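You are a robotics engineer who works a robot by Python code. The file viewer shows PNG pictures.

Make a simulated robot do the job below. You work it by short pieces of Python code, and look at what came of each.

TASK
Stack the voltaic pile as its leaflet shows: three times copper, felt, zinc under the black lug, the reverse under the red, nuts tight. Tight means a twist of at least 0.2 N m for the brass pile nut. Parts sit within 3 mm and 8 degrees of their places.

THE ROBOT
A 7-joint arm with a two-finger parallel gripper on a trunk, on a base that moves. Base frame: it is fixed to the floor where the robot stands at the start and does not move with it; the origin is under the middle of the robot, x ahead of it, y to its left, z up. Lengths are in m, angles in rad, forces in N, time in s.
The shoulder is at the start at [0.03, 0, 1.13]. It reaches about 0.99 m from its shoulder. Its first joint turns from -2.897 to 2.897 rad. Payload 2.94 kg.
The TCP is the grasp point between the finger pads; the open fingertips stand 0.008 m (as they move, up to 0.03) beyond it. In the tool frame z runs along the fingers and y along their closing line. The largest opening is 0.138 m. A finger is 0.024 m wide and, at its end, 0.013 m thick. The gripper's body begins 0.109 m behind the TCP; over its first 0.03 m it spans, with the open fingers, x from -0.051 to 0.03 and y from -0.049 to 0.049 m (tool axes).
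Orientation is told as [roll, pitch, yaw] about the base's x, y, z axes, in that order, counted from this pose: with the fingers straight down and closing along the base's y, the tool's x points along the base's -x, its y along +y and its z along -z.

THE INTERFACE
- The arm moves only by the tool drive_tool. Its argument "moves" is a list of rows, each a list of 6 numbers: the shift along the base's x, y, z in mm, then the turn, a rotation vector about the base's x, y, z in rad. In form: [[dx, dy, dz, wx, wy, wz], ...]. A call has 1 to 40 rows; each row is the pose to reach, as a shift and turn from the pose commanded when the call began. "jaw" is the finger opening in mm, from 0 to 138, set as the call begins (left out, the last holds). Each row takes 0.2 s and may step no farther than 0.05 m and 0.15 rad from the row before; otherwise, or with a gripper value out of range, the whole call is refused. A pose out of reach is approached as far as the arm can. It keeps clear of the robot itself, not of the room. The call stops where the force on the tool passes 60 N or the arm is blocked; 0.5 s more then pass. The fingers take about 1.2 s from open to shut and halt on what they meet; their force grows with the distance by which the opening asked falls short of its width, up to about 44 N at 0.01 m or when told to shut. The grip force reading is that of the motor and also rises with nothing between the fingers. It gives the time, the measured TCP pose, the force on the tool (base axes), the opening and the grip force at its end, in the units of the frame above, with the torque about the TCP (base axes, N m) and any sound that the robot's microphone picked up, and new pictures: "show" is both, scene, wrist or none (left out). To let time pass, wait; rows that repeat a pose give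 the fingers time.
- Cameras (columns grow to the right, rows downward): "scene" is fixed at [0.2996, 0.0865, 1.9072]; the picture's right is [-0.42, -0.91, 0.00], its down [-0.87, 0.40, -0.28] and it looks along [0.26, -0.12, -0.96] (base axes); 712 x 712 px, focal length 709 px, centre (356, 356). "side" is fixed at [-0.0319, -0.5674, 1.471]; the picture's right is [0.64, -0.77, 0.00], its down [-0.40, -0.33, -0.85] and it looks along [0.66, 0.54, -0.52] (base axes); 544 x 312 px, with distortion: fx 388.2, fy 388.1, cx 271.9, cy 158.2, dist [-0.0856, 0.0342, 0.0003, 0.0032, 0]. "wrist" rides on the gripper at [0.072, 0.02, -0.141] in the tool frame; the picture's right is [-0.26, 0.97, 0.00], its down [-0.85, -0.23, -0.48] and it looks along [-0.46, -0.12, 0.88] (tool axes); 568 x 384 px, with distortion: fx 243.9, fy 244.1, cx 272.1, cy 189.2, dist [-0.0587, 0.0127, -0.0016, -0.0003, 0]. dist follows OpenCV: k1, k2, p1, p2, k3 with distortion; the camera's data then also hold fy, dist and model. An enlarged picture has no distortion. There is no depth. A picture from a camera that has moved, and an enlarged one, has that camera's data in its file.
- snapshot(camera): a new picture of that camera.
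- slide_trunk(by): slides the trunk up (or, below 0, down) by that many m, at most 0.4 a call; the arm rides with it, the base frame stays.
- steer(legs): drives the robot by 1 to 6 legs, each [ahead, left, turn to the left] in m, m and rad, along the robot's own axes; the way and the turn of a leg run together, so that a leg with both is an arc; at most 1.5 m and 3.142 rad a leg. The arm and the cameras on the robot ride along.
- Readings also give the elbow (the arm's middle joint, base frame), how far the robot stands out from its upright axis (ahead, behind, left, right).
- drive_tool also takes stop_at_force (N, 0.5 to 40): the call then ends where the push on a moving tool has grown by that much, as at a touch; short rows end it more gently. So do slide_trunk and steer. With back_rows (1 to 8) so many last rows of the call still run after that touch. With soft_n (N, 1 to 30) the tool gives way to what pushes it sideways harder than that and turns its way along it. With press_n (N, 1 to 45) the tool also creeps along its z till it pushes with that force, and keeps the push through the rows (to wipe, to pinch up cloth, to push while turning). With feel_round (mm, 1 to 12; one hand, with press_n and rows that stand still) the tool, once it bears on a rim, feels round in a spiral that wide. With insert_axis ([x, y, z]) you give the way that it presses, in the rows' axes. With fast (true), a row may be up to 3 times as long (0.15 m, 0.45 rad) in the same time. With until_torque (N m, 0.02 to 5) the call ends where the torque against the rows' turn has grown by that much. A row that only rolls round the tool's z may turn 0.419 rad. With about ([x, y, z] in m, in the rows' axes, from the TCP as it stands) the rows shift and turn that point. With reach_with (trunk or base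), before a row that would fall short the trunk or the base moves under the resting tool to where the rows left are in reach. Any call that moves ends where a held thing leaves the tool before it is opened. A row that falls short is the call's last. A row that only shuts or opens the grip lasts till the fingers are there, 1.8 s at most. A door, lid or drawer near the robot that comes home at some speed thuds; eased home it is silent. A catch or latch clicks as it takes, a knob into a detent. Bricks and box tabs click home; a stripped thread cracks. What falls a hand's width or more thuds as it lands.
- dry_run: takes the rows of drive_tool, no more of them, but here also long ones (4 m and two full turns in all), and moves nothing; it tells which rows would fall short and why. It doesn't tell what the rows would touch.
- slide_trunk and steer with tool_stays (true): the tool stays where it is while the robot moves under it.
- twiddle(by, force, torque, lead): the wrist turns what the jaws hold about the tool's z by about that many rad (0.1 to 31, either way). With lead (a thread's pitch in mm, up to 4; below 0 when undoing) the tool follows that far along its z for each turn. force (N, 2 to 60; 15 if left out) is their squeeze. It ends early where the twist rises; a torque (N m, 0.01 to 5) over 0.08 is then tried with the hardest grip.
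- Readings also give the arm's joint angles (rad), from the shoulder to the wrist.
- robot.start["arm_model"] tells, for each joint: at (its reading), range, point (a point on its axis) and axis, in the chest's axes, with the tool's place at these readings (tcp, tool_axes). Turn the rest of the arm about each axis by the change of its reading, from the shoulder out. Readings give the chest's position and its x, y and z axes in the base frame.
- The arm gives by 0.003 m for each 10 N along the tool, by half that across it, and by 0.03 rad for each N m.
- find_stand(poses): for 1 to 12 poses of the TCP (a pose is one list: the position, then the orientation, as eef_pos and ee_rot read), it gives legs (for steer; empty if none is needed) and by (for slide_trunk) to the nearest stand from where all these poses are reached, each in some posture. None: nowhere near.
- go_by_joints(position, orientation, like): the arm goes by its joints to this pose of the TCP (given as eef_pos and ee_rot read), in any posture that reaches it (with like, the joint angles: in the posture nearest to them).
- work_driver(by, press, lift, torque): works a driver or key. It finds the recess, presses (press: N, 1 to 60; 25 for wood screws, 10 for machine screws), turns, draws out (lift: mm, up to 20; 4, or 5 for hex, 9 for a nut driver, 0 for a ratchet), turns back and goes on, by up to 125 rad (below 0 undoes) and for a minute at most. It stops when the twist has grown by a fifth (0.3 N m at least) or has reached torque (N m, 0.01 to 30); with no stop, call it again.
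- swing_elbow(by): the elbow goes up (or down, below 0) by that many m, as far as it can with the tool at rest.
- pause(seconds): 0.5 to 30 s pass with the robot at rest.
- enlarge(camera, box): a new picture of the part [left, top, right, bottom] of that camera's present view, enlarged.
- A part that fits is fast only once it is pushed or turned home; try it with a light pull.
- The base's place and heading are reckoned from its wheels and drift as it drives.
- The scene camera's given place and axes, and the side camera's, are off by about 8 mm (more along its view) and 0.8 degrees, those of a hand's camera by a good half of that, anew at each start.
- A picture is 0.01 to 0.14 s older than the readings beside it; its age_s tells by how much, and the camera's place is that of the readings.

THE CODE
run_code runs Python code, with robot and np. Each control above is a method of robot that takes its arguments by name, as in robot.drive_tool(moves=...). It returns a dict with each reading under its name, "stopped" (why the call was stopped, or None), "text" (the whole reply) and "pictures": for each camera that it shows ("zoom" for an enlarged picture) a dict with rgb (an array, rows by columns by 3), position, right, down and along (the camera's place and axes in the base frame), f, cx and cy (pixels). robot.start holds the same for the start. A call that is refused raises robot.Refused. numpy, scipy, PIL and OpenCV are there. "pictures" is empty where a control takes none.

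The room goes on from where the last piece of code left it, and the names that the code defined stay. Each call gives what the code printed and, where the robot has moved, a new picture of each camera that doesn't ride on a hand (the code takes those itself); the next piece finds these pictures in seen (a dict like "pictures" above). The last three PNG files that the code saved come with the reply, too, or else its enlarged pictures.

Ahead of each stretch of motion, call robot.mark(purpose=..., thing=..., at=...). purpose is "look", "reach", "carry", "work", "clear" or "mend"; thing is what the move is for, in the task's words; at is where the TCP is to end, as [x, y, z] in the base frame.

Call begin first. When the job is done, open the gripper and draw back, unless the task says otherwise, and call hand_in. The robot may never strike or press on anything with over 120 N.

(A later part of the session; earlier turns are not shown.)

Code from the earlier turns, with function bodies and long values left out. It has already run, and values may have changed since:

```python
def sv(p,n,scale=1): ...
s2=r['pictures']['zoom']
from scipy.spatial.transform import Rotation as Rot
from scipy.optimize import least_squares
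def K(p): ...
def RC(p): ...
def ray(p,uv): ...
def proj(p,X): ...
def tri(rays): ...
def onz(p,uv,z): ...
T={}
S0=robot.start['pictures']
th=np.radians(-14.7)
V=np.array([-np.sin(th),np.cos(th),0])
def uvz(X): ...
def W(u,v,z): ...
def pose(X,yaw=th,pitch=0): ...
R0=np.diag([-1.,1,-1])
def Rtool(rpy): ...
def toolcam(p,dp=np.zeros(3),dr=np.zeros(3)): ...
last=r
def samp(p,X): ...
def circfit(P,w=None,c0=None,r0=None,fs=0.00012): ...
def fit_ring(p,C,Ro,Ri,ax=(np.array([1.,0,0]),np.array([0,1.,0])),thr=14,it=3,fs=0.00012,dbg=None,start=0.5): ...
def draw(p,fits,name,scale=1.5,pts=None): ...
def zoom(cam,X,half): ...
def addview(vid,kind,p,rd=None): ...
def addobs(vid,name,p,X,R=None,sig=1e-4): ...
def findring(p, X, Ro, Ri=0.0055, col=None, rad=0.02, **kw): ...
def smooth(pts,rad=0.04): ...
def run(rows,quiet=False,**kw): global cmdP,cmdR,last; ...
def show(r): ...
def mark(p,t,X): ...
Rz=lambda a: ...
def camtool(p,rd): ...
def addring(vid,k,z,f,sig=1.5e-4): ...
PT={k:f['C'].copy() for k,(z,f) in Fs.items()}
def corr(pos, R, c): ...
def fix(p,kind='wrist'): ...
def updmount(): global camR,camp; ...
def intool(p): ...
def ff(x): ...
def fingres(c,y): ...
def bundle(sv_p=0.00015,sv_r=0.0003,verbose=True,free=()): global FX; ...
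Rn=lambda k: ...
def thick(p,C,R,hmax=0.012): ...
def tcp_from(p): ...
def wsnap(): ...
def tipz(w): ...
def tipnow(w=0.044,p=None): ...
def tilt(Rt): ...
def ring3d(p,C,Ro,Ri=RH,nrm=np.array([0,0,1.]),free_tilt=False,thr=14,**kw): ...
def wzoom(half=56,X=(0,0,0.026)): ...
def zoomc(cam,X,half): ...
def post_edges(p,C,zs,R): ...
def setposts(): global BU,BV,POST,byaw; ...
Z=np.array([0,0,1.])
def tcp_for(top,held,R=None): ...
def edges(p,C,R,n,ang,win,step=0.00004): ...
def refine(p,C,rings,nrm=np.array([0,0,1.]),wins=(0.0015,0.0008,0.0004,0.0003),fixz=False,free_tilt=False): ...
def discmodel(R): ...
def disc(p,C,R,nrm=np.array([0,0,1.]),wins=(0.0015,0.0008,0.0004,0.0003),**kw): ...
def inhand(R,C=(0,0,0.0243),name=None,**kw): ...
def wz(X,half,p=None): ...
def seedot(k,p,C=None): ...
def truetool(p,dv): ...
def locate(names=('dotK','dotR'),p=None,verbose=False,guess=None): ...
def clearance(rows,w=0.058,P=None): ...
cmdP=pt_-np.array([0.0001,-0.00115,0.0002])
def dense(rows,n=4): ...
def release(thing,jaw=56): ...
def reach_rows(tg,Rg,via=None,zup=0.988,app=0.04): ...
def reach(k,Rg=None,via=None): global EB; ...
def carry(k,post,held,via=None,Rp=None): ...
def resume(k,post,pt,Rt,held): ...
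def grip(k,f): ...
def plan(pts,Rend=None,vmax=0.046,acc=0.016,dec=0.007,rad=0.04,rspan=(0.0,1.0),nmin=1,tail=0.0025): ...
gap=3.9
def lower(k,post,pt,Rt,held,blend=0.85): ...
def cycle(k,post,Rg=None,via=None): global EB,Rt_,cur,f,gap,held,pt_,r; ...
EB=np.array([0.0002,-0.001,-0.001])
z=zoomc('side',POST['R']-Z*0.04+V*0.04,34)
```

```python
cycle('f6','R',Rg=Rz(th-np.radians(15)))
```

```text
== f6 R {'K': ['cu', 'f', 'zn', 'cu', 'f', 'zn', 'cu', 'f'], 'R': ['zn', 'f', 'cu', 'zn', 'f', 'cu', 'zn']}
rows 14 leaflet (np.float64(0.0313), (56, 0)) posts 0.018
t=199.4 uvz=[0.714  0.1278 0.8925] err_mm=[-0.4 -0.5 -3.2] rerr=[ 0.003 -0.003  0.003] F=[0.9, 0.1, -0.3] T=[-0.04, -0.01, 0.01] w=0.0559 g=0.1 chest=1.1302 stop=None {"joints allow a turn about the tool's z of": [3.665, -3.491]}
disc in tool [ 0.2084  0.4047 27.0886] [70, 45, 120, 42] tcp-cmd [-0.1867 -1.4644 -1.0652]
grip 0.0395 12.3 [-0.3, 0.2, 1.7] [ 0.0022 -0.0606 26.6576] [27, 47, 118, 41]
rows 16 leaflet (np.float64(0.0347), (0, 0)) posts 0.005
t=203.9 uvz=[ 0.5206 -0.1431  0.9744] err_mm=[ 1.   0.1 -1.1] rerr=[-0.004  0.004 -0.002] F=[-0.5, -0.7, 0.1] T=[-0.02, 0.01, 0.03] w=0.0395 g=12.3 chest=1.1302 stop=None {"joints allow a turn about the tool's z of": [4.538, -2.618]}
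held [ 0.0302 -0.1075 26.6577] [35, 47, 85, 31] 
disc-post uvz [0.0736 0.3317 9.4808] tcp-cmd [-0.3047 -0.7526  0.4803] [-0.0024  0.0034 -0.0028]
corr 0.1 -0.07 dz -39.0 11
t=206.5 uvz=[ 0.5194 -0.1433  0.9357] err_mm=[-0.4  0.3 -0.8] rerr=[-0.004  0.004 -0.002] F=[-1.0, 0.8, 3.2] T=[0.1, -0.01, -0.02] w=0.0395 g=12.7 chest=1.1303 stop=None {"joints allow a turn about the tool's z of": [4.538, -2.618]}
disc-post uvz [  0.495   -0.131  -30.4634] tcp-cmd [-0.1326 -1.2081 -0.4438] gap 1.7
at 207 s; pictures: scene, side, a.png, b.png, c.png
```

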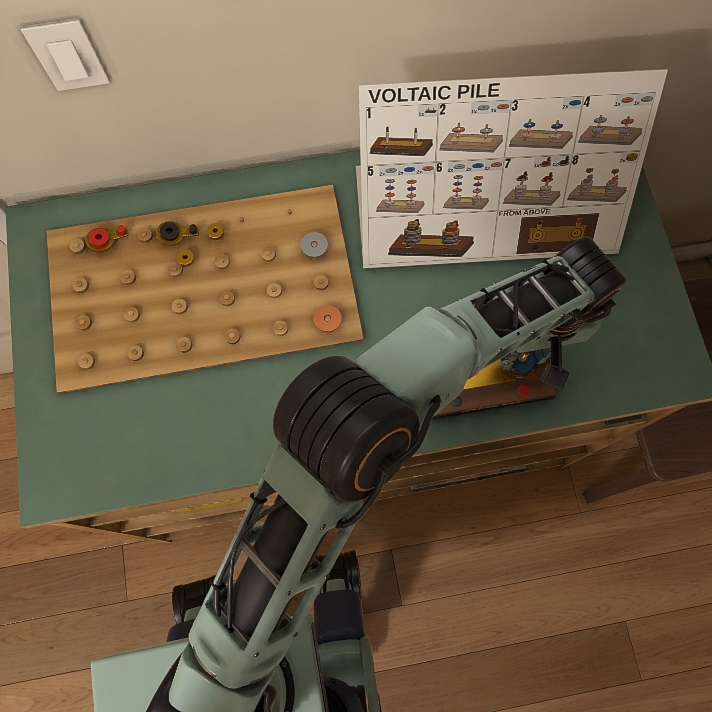

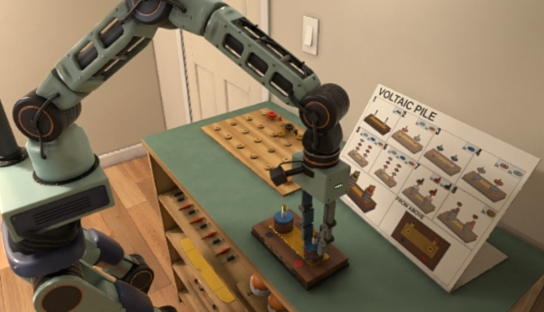

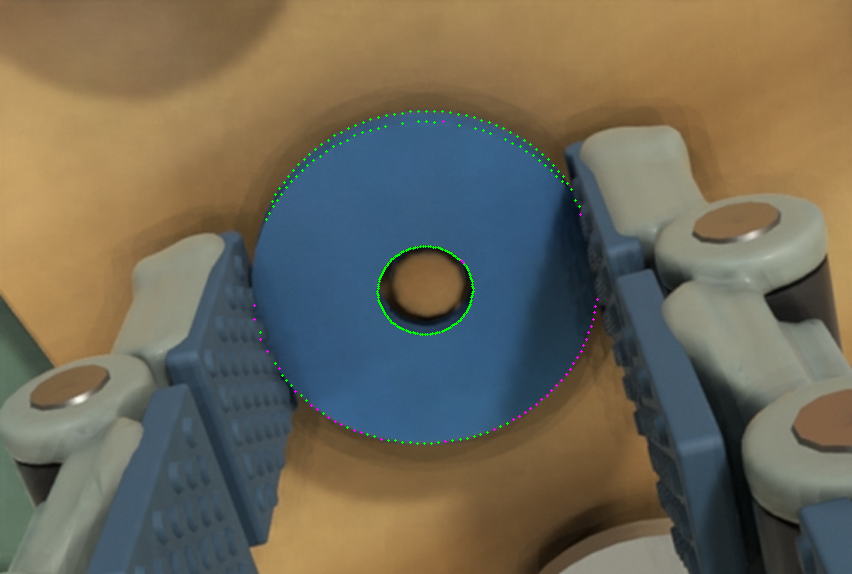

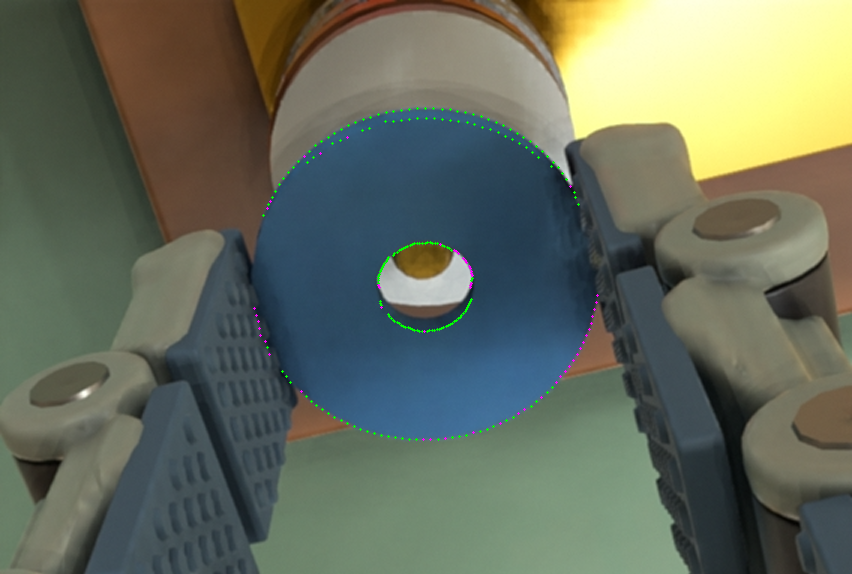

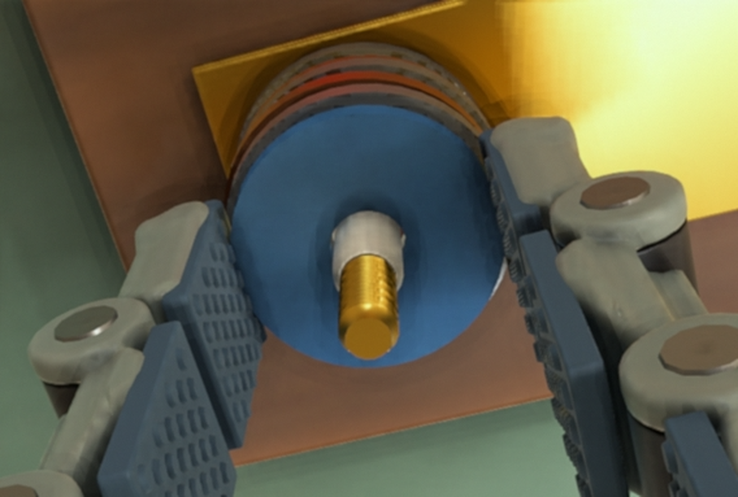

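```python
cycle('zn6','K',via=W(0.675,0.135,0.975))
if gap<5.5: cycle('cu6','R')
```

```text
== zn6 K {'K': ['cu', 'f', 'zn', 'cu', 'f', 'zn', 'cu', 'f'], 'R': ['zn', 'f', 'cu', 'zn', 'f', 'cu', 'zn', 'f']}
rows 18 leaflet (np.float64(0.0237), (57, 0)) posts 0.0196
t=211.0 uvz=[0.7787 0.1272 0.8942] err_mm=[-0.9 -1.  -1.6] rerr=[ 0.001  0.002 -0.001] F=[-0.2, -0.6, -0.9] T=[0.0, -0.01, 0.02] w=0.0559 g=0.0 chest=1.1321 stop=None {"joints allow a turn about the tool's z of": [3.665, -2.967]}
disc in tool [-0.5892  0.3584 26.9118] [70, 45, 120, 46] tcp-cmd [-0.8097 -1.3169 -1.325 ]
grip 0.044 17.9 [0.3, 0.7, 0.3] [-0.2693 -0.1056 26.743 ] [63, 45, 120, 46]
rows 16 leaflet (np.float64(0.0254), (0, 3)) posts 0.005
t=215.3 uvz=[ 0.5197 -0.0408  0.9751] err_mm=[-1.1 -1.2 -0.5] rerr=[ 0.001  0.002 -0.001] F=[-0.6, 0.4, -0.8] T=[-0.04, 0.02, -0.01] w=0.044 g=18.3 chest=1.1316 stop=None {"joints allow a turn about the tool's z of": [4.538, -2.967]}
held [-0.2421 -0.1056 26.7431] [63, 47, 119, 42] 
disc-post uvz [-0.0107 -0.87    9.2644] tcp-cmd [-0.7318 -2.0019  0.2647] [ 0.0012  0.0001 -0.0015]
corr -0.0 0.09 dz -36.6 10
t=217.7 uvz=[ 0.5205 -0.0408  0.9387] err_mm=[-0.3 -1.5 -0.3] rerr=[ 0.001  0.002 -0.001] F=[-0.6, 0.4, -1.0] T=[0.01, 0.01, -0.03] w=0.044 g=18.3 chest=1.1322 stop=None {"joints allow a turn about the tool's z of": [4.538, -2.967]}
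disc-post uvz [  0.5052   0.2769 -27.1509] tcp-cmd [ 0.0799 -1.1639  0.4495] gap 0.95
== cu6 R {'K': ['cu', 'f', 'zn', 'cu', 'f', 'zn', 'cu', 'f', 'zn'], 'R': ['zn', 'f', 'cu', 'zn', 'f', 'cu', 'zn', 'f']}
rows 13 leaflet (np.float64(0.0739), (52, 0)) posts 0.0144
t=221.3 uvz=[0.6514 0.1296 0.8936] err_mm=[ 1.8  0.1 -2.1] rerr=[ 0.001  0.002 -0.001] F=[-0.1, 0.8, -0.5] T=[-0.04, 0.01, 0.0] w=0.0559 g=0.1 chest=1.132 stop=None {"joints allow a turn about the tool's z of": [4.189, -3.316]}
disc in tool [ 0.2316  0.7996 26.9333] [70, 50, 115, 39] tcp-cmd [-0.1387 -2.029  -1.2518]
grip 0.0441 17.6 [0.3, -0.8, -1.1] [ 0.7368 -0.109  26.3923] [62, 49, 120, 41]
rows 15 leaflet (np.float64(0.0762), (0, 0)) posts 0.005
t=225.4 uvz=[ 0.5193 -0.1438  0.974 ] err_mm=[-1.2 -0.1 -1.3] rerr=[ 0.001  0.002 -0.001] F=[0.1, 0.5, -0.9] T=[0.03, -0.05, 0.01] w=0.0441 g=18.2 chest=1.1301 stop=None {"joints allow a turn about the tool's z of": [4.538, -2.618]}
held [ 0.7251 -0.1155 26.3922] [64, 45, 103, 33] 
disc-post uvz [-0.7928  0.1946  8.5687] tcp-cmd [-1.2549 -0.7835 -0.4321] [ 0.0014  0.0008 -0.0024]
corr 0.09 -0.08 dz -36.7 10
t=227.7 uvz=[ 0.5218 -0.1439  0.9378] err_mm=[ 1.1 -0.7 -0.8] rerr=[ 0.001  0.002 -0.001] F=[-0.5, -0.1, -0.4] T=[-0.02, -0.01, -0.03] w=0.0441 g=18.0 chest=1.1301 stop=None {"joints allow a turn about the tool's z of": [4.538, -2.618]}
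disc-post uvz [  0.3781   0.3665 -27.3223] tcp-cmd [-0.1999 -0.8357  0.3405] gap 0.84
at 228 s; pictures: scene, side, a.png, b.png, c.png
```

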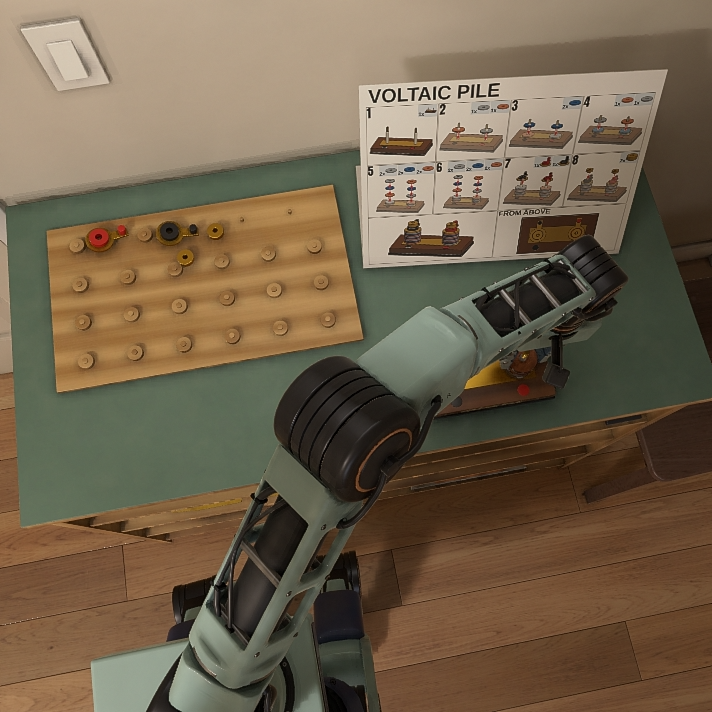

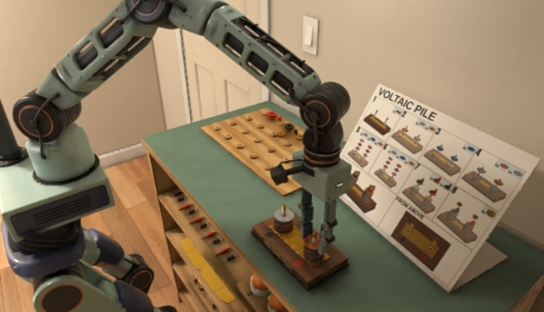

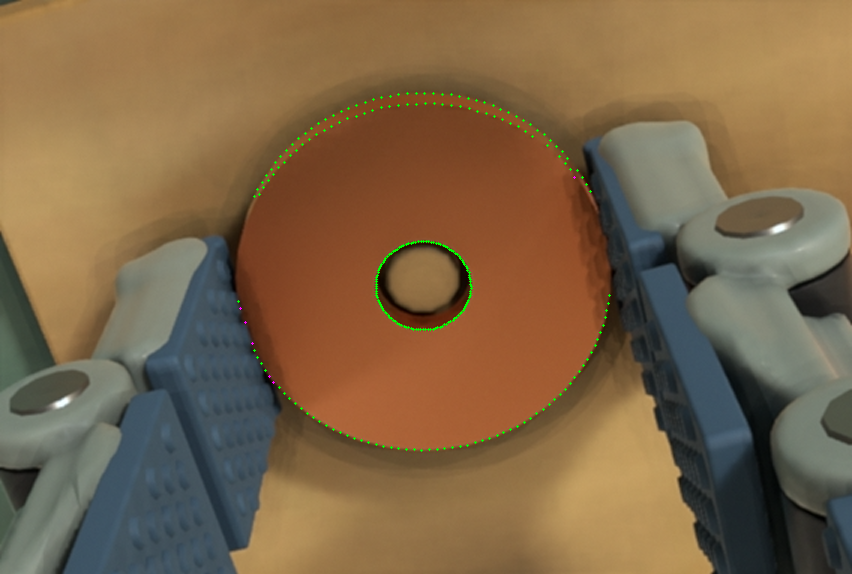

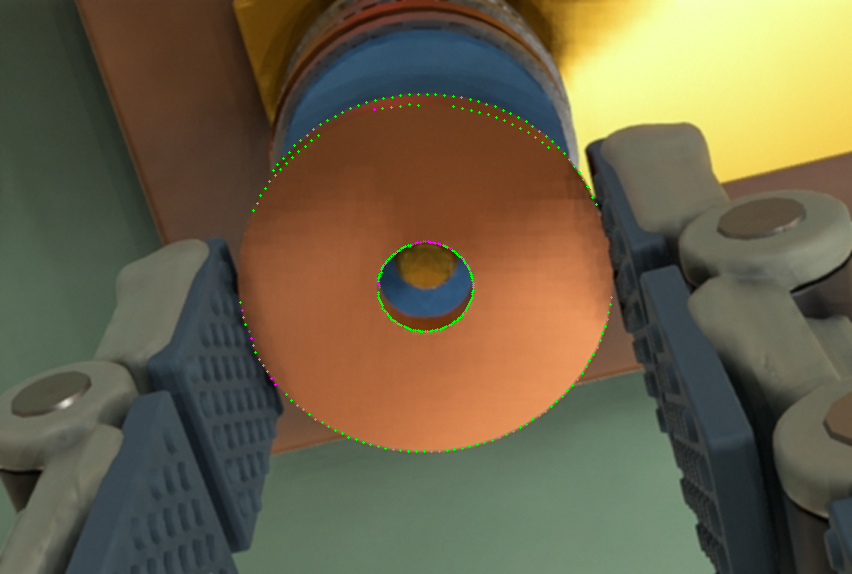

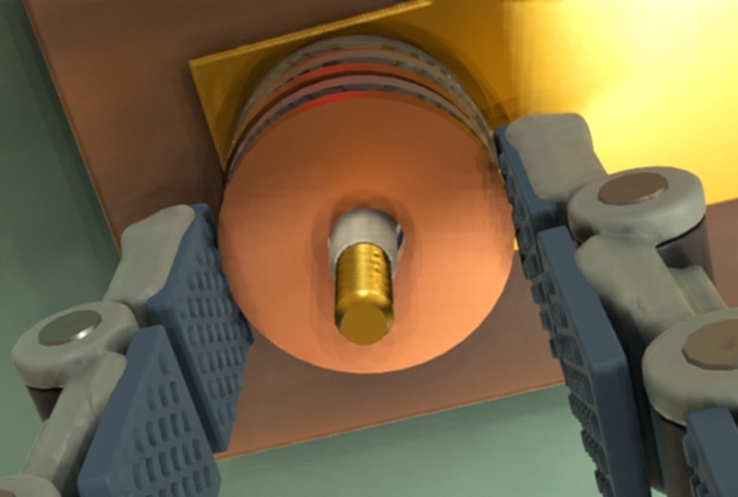

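```python
LZ={}
for k in ('lugR','lugK'):
    LZ[k]=fix(zoomc('scene',T[k]-V*0.012,45),'scene')
s2f=fix(s2,'side')
def circ(C,R,n=48): 
    an=np.linspace(0,2*np.pi,n,endpoint=False); return C+R*np.c_[np.cos(an),np.sin(an),0*an]
for k in ('lugR','lugK'):
    f1=fit_ring(LZ[k],T[k],0.0145,0.0056,thr=12,fs=0.00015); f2=fit_ring(s2f,T[k],0.0145,0.0056,thr=18,fs=0.0003)
    X,e=tri([ray(LZ[k],proj(LZ[k],f1['C'])[0]),ray(s2f,proj(s2f,f2['C'])[0])]); PT[k]=X
    print(k,uvz(X),e,f1['R'],f1['n'],f1.get('Ri'),f2['R'],f2['n'])
draw(LZ['lugR'],[],'a.png',1.4,pts=np.vstack([circ(PT['lugR'],0.0145),circ(PT['lugR']-Z*0.008,0.021)]))
draw(LZ['lugK'],[],'b.png',1.4,pts=np.vstack([circ(PT['lugK'],0.0145),circ(PT['lugK']-Z*0.008,0.021)]))
z=fix(zoomc('side',PT['lugR']*0.5+PT['lugK']*0.5,18),'side'); draw(z,[],'c.png',2)
```

```text
lugR [0.851 0.468 0.875] [np.float64(8.71725047574699e-05), np.float64(8.717250475748597e-05)] 0.015109330975606558 58 0.005648364144498128 0.015113802980900476 42
lugK [0.8426 0.355  0.8736] [np.float64(2.6505633676409686e-05), np.float64(2.650563367661682e-05)] 0.015284696826114877 65 0.005655074846968895 0.015619266603644426 42
at 228 s; pictures: a.png, b.png, c.png
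```

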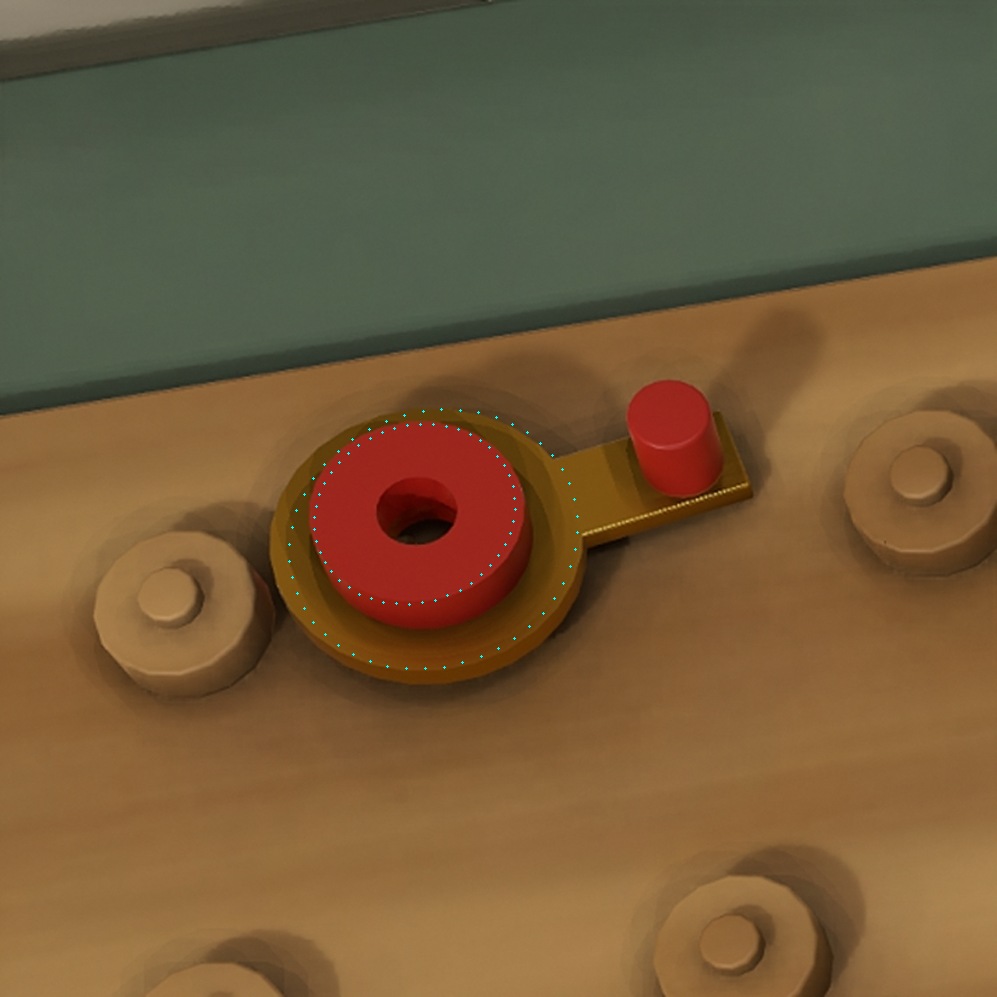

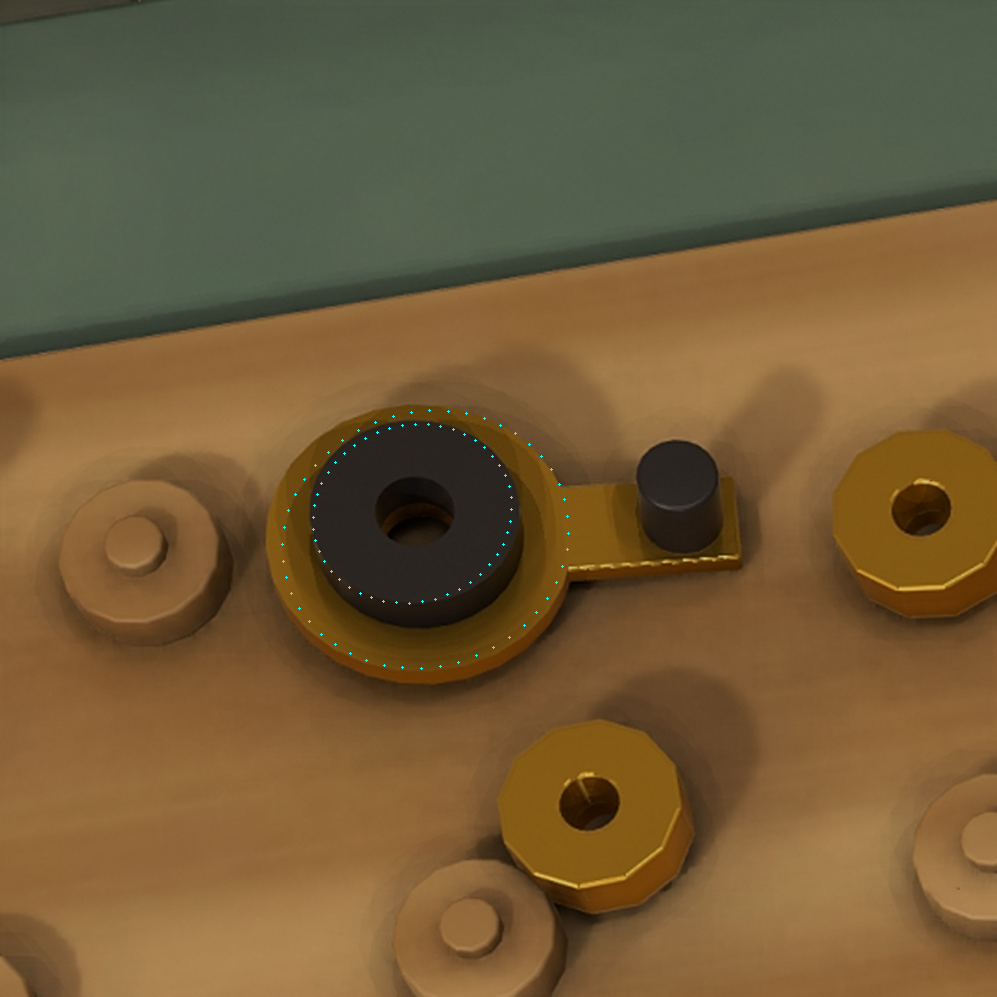

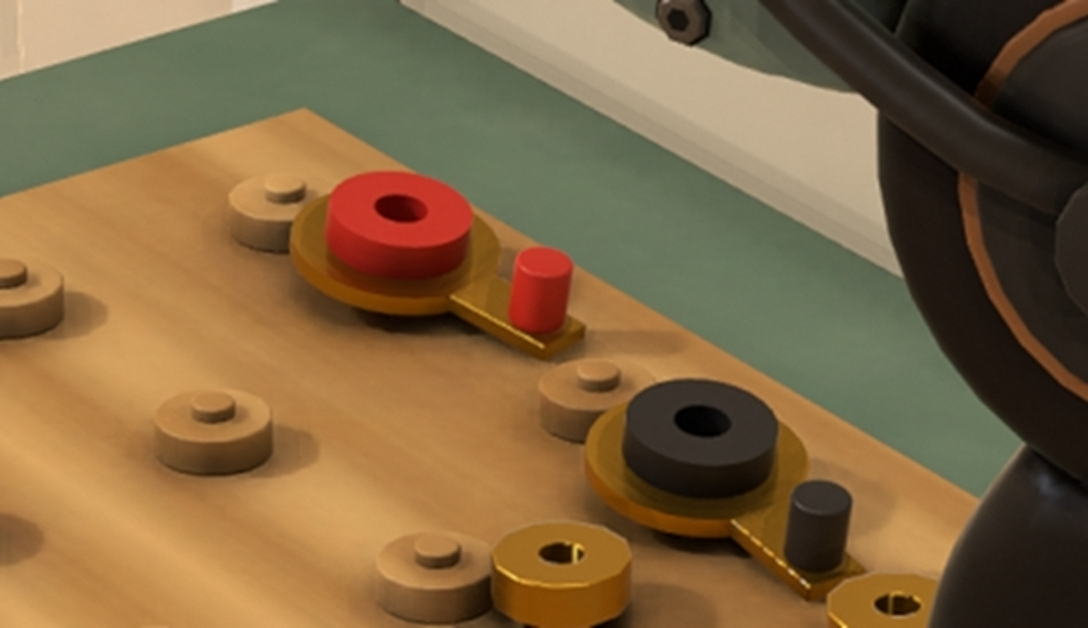

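```python
SZ={}
for k,n in (('lugR','a.png'),('lugK','b.png')):
    SZ[k]=fix(zoomc('side',PT[k]-V*0.012-Z*0.008,10),'side'); sv(SZ[k],n,2)
z=robot.enlarge(camera='scene',box=[505,148,585,198])['pictures']['zoom']; sv(z,'c.png',1.4)
```

```text
at 228 s; pictures: a.png, b.png, c.png
```

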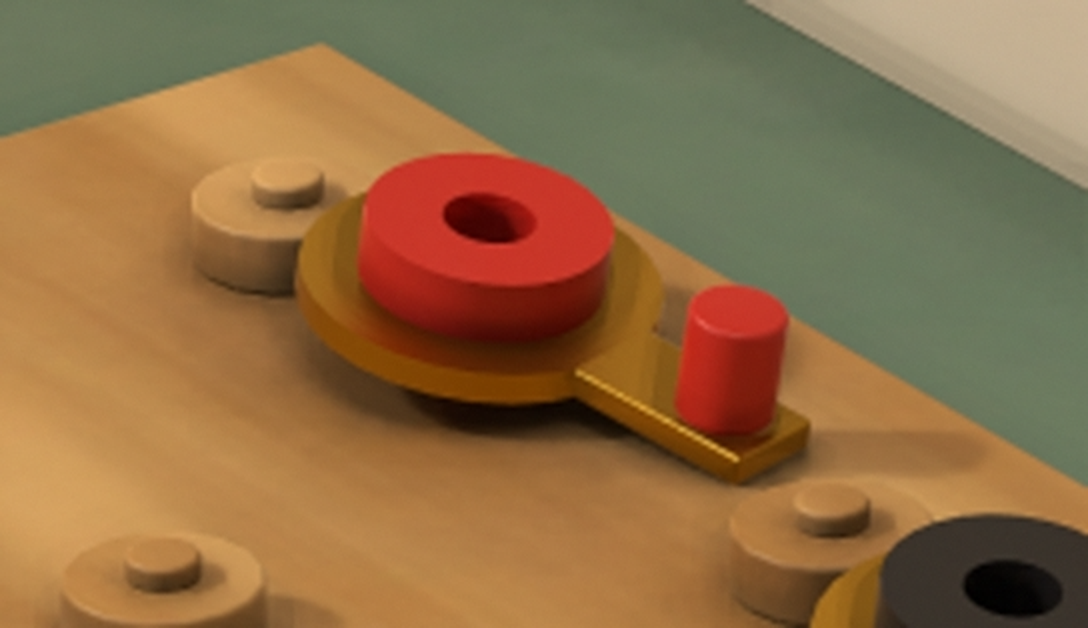

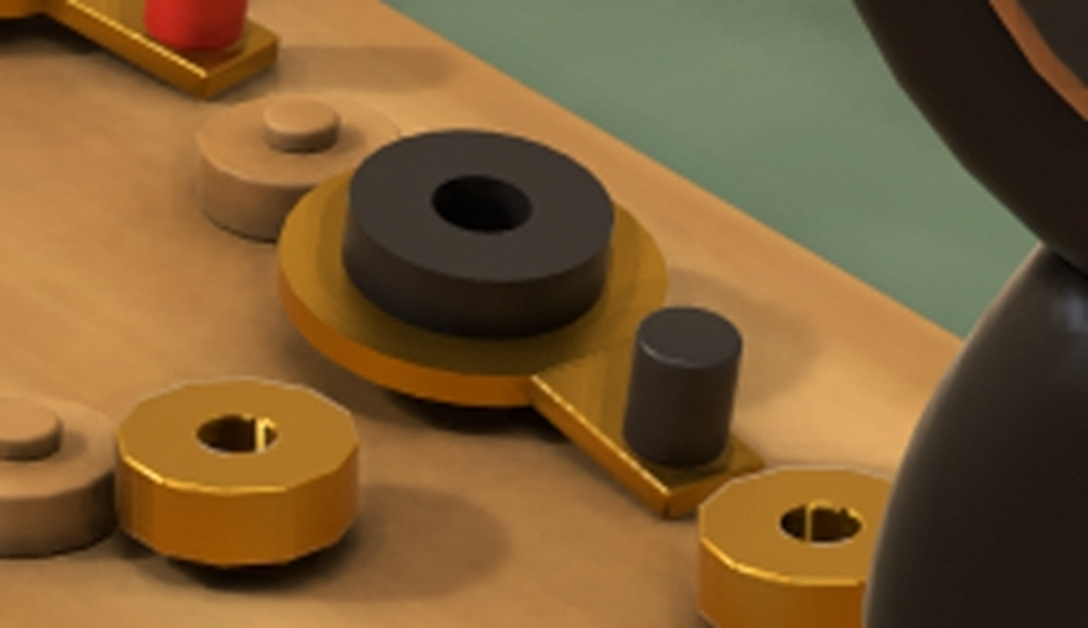

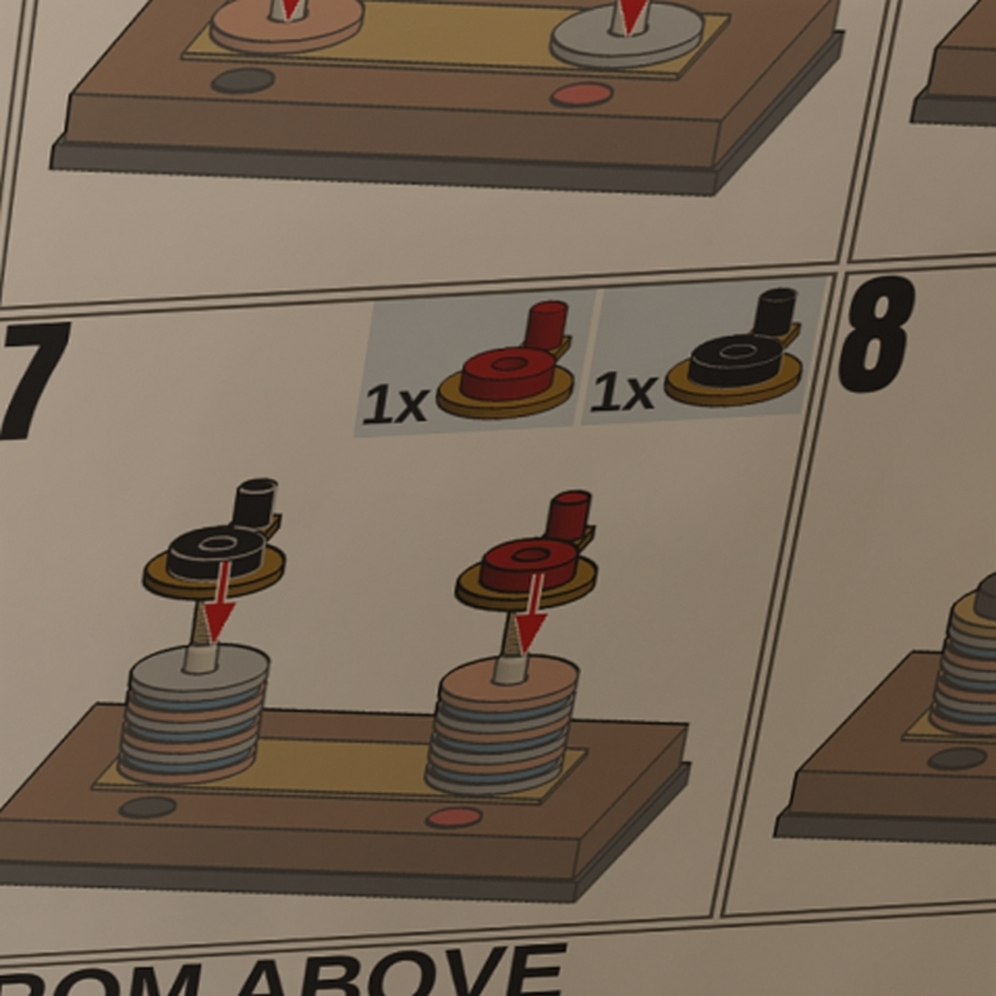

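```python
LP={'lugR':dict(knob=((669,414),(740,309)),c1=((748,484),(737,460)),c2=((720,412),(809,421)),root=((583,535),(578,371))),
    'lugK':dict(knob=((677,474),(689,334)),c1=((739,556),(669,496)),c2=((734,479),(762,460)),root=((569,568),(533,378)))}
LG={}
for k in LP:
    LG[k]={}
    for n,(a,b) in LP[k].items():
        X,e=tri([ray(LZ[k],np.array(a)/1.4),ray(SZ[k],np.array(b)/2)]); LG[k][n]=X; print(k,n,uvz(X-PT[k])*1000,'z',round(X[2],4),round(e[0]*1000,2))
def multi(ps,C,n,rings,wins=(0.0015,0.001,0.0007,0.0005,0.0004),vary=False):
    C=np.array(C,float); n=n/np.linalg.norm(n); rings=[list(r) for r in rings]
    for win in wins:
        e1=np.cross([0,1.,0],n); e1/=np.linalg.norm(e1); e2=np.cross(n,e1); E=[]
        for p in ps:
            o=np.array(p['position']); a0=np.arctan2((o-C)@e2,(o-C)@e1)
            for j,(R,h,half,w) in enumerate(rings):
                ang={'all':np.linspace(0,2*np.pi,120,endpoint=False),'far':a0+np.pi+np.linspace(-1.5,1.5,70),'near':a0+np.linspace(-1.4,1.4,60)}[half]
                E.append((o,j,edges(p,C-h*n,R,n,ang,win,step=0.00006)[0]))
        def res(x):
            nn=n+x[3]*e1+x[4]*e2; nn/=np.linalg.norm(nn); out=[]
            for o,j,P in E:
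                R,h,half,w=rings[j]; R+=x[5+2*j]; h+=x[6+2*j]
                c=C+x[:3]-h*nn; d=P-o; X=o+d*(((c-o)@nn)/(d@nn))[:,None]; out.append((np.linalg.norm(X-c,axis=1)-R)*w/max(0.00006,win/8))
            pr=np.array([[0.0003 if vary else 1e-7,0.0005 if (vary and r[1]!=0) else 1e-7] for r in rings]).ravel()
            return np.r_[np.concatenate(out),x[5:]/pr]
        s=least_squares(res,np.zeros(5+2*len(rings)),loss='cauchy',x_scale=1e-3); x=s.x
        C=C+x[:3]; n=n+x[3]*e1+x[4]*e2; n/=np.linalg.norm(n)
        for j in range(len(rings)): rings[j][0]+=x[5+2*j]; rings[j][1]+=x[6+2*j]
    good=np.abs(s.fun[:-2*len(rings)])<2; sp=np.split(good,np.cumsum([len(e[2]) for e in E])[:-1])
    return dict(c3=C,nrm=n,rings=rings,good=[int(g.sum()) for g in sp],Po=np.concatenate([e[2] for e in E]),ino=good,per=[(e[2],g) for e,g in zip(E,sp)])
for k,nm in (('lugR','a.png'),('lugK','b.png')):
    t=LG[k]['c1']-LG[k]['root']; t/=np.linalg.norm(t); n0=Z-t*(t@Z); print('tail dir',uvz(t),np.degrees(np.arcsin(t[2])))
    g=multi([LZ[k],SZ[k]],PT[k],n0,[(0.015,0,'all',1),(0.0056,0,'all',1),(0.015,0.008,'near',1),(0.022,0.008,'all',1),(0.022,0.012,'near',1)],vary=True)
    print(uvz(g['c3']),uvz(g['nrm']),np.degrees(np.arccos(g['nrm'][2])),[(round(r[0]*1000,2),round(r[1]*1000,2)) for r in g['rings']],g['good']); LG[k]['fit']=g
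    draw(SZ[k],[dict(Po=P,ino=i) for P,i in g['per'][5:]],nm,2)
```

```text
lugR knob [  9.7108 -37.7133  -0.2084] z 0.8748 0.07
lugR c1 [  4.8508 -44.1177 -15.791 ] z 0.8592 0.12
lugR c2 [ 17.4382 -41.1959 -15.5506] z 0.8594 0.02
lugR root [ -1.2272 -20.5509 -11.7606] z 0.8632 0.01
lugK knob [ -1.2029 -38.9691   1.1102] z 0.8747 0.04
lugK c1 [ -7.4784 -44.0621 -14.7851] z 0.8588 0.07
lugK c2 [  4.7567 -44.9902 -13.7795] z 0.8598 0.01
lugK root [ -7.3813 -19.7445 -10.4644] z 0.8632 0.18
tail dir [ 0.2464 -0.9553 -0.1634] -9.402836529431536
[0.8514 0.4677 0.8749] [ 0.0407 -0.1543  0.9872] 9.181166614613293 [(np.float64(14.96), np.float64(0.02)), (np.float64(5.63), np.float64(-0.02)), (np.float64(14.96), np.float64(7.98)), (np.float64(21.93), np.float64(8.03)), (np.float64(21.88), np.float64(12.08))] [110, 120, 60, 102, 53, 90, 110, 38, 53, 29]
tail dir [-0.0039 -0.9846 -0.1749] -10.075019279383996
[0.8423 0.3544 0.8746] [-0.0026 -0.1531  0.9882] 8.808534911551728 [(np.float64(14.95), np.float64(0.04)), (np.float64(5.63), np.float64(-0.02)), (np.float64(14.94), np.float64(8.02)), (np.float64(21.92), np.float64(8.02)), (np.float64(21.87), np.float64(12.1))] [114, 114, 60, 103, 51, 95, 109, 50, 61, 39]
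at 228 s; pictures: a.png, b.png
```

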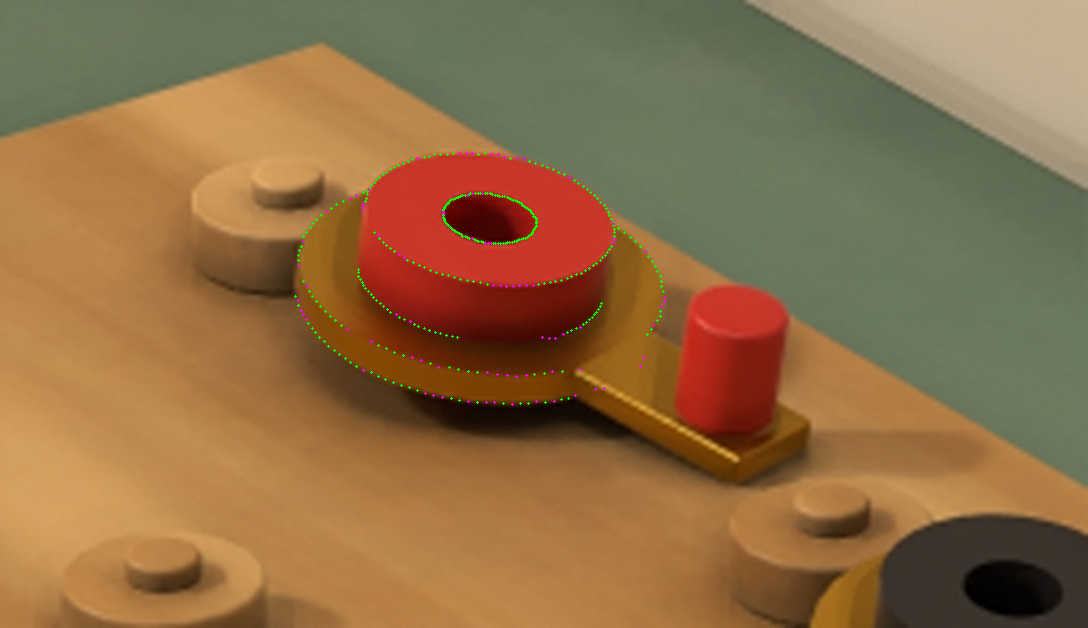

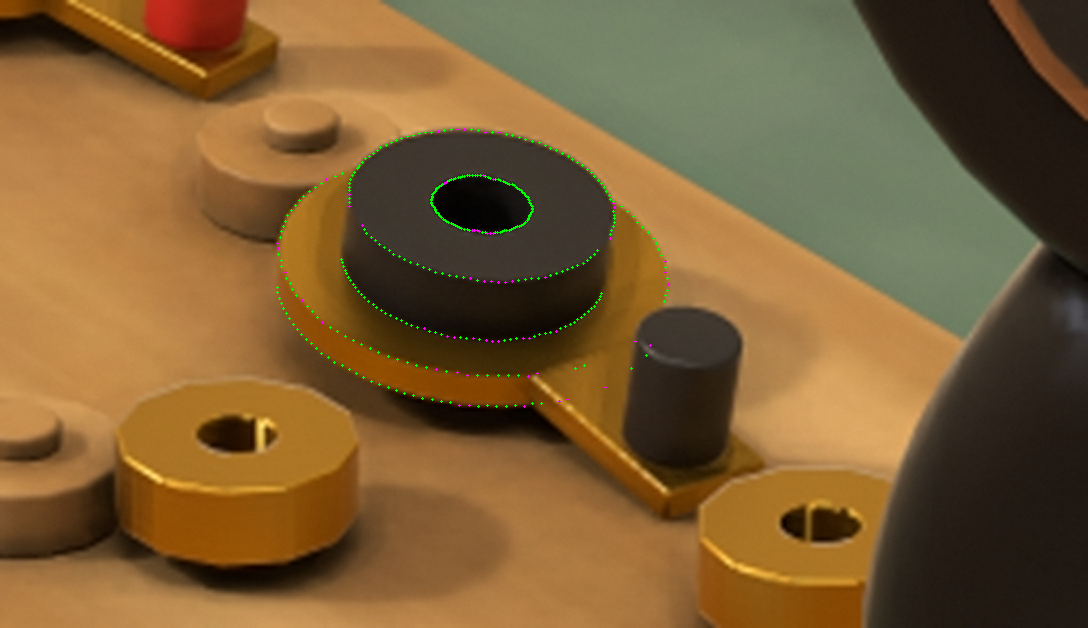

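```python
for k,n in (('lugR','a.png'),('lugK','b.png')):
    acc=[]
    for i in range(4):
        z=fix(zoomc('side',PT[k]-Z*0.014,6),'side'); acc.append(z['rgb'].astype(float))
    im=(255*np.clip(np.mean(acc,0)/150,0,1)**0.55).astype('uint8'); z=dict(z,rgb=im)
    C=LG[k]['fit']['c3']-0.012*LG[k]['fit']['nrm']; C[2]=0.8555
    draw(z,[],n,2,pts=circ(C,0.012,24))
z=robot.enlarge(camera='scene',box=[395,212,469,250])['pictures']['zoom']; sv(z,'c.png',1.4)
```

```text
at 228 s; pictures: a.png, b.png, c.png
```

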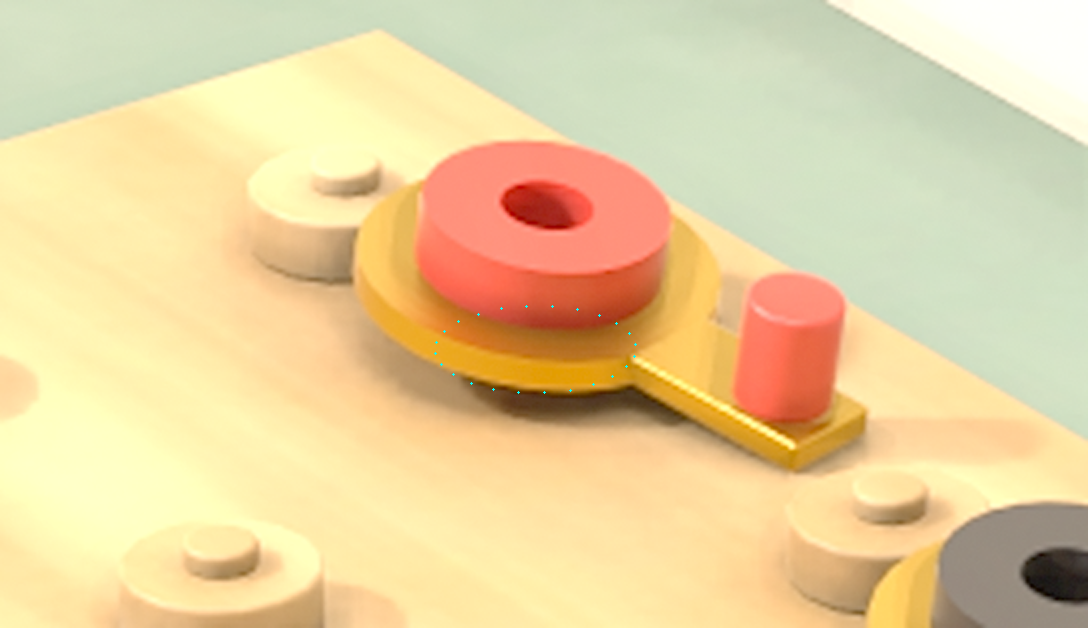

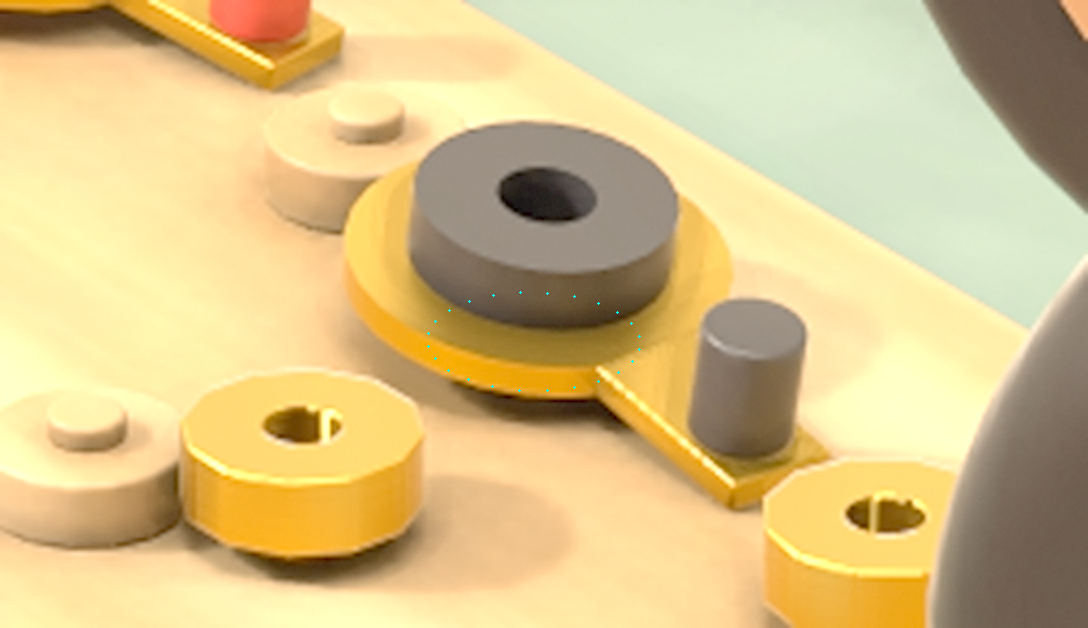

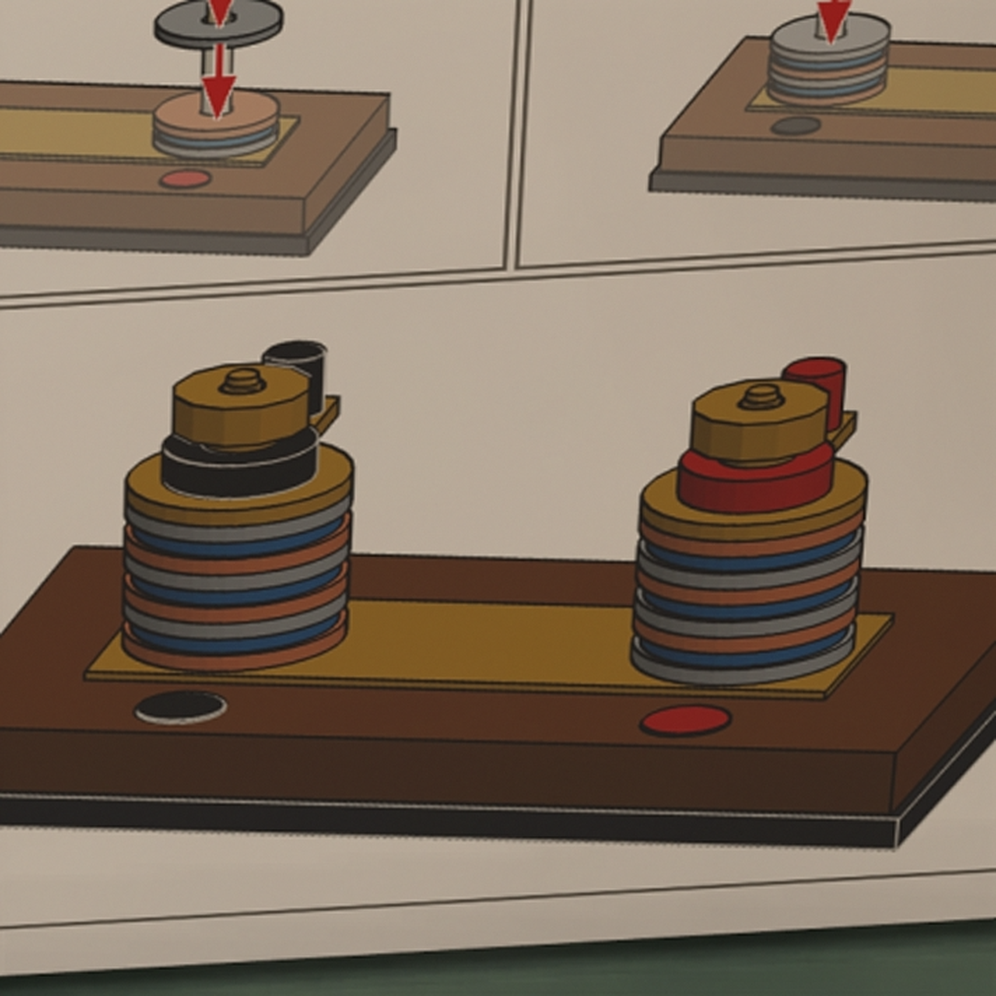

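```python
X,e=tri([ray(fix(S0['scene'],'scene'),(68,60)),ray(fix(S0['side'],'side'),(309,36))]); print('switch',uvz(X),e)
for k in LG:
    g=LG[k]['fit']; PT[k]=g['c3']; n=g['nrm']; t=LG[k]['knob']-PT[k]; print(k,'knob h',t@n); t-=n*(t@n); print(np.linalg.norm(t)); LG[k]['t']=t/np.linalg.norm(t); LG[k]['n']=n
def lugR_(k,rel,alpha):
    n,t=LG[k]['n'],LG[k]['t']
    fwd=Rot.from_rotvec(n*np.radians(rel)).apply(t); y=np.cross(n,fwd)
    a=n*np.cos(np.radians(alpha))-fwd*np.sin(np.radians(alpha)); zt=-a
    return Rot.from_matrix(np.c_[np.cross(y,zt),y,zt]@R0)
GR={'lugK':(lugR_('lugK',-25,0),0.0262),'lugR':(lugR_('lugR',50,5.5),0.0268)}
WALL=np.array([W(0.945,v,z) for v in np.arange(0.1,0.7,0.01) for z in np.arange(0.86,1.4,0.01)])
for k,(Rg,zt) in GR.items():
    tg=tcp_for(PT[k],np.array([0,0,zt]),Rg)-EB; a=Rg.apply(Z)
    rows=plan([cmdP*[1,1,0]+Z*1.0,tg+LG[k]['n']*0.045,tg],Rg,rad=[(0.03,0.06),(0.08,0.03)],acc=0.010,rspan=(0.12,0.85))
    print(k,np.degrees(Rg.as_euler('xyz')),'wrist dist',np.linalg.norm(tg+0.272*a-W(0.1553,0.3259,1.13)),len(rows),clearance(dense(rows)),clearance(dense(rows),P=WALL),robot.dry_run(moves=rows)['text'])
```

```text
switch [0.9585 0.4069 1.1471] [np.float64(0.00013648570171788095), np.float64(0.00013648570171803754)]
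lugR knob h 0.006053718133571301
0.03808633664043804
lugK knob h 0.006002169713240487
0.0379397575809799
lugK [  -3.8146    7.9456 -131.4222] wrist dist 0.6875539923390954 35 (np.float64(0.0781), (63, 0)) (np.float64(0.0096), (140, 3)) every row is in reach
lugR [  6.9222   0.5425 -41.1697] wrist dist 0.6926299311178807 24 (np.float64(0.1), (44, 0)) (np.float64(0.0099), (84, 3)) every row is in reach
at 228 s; pictures: scene, side
```

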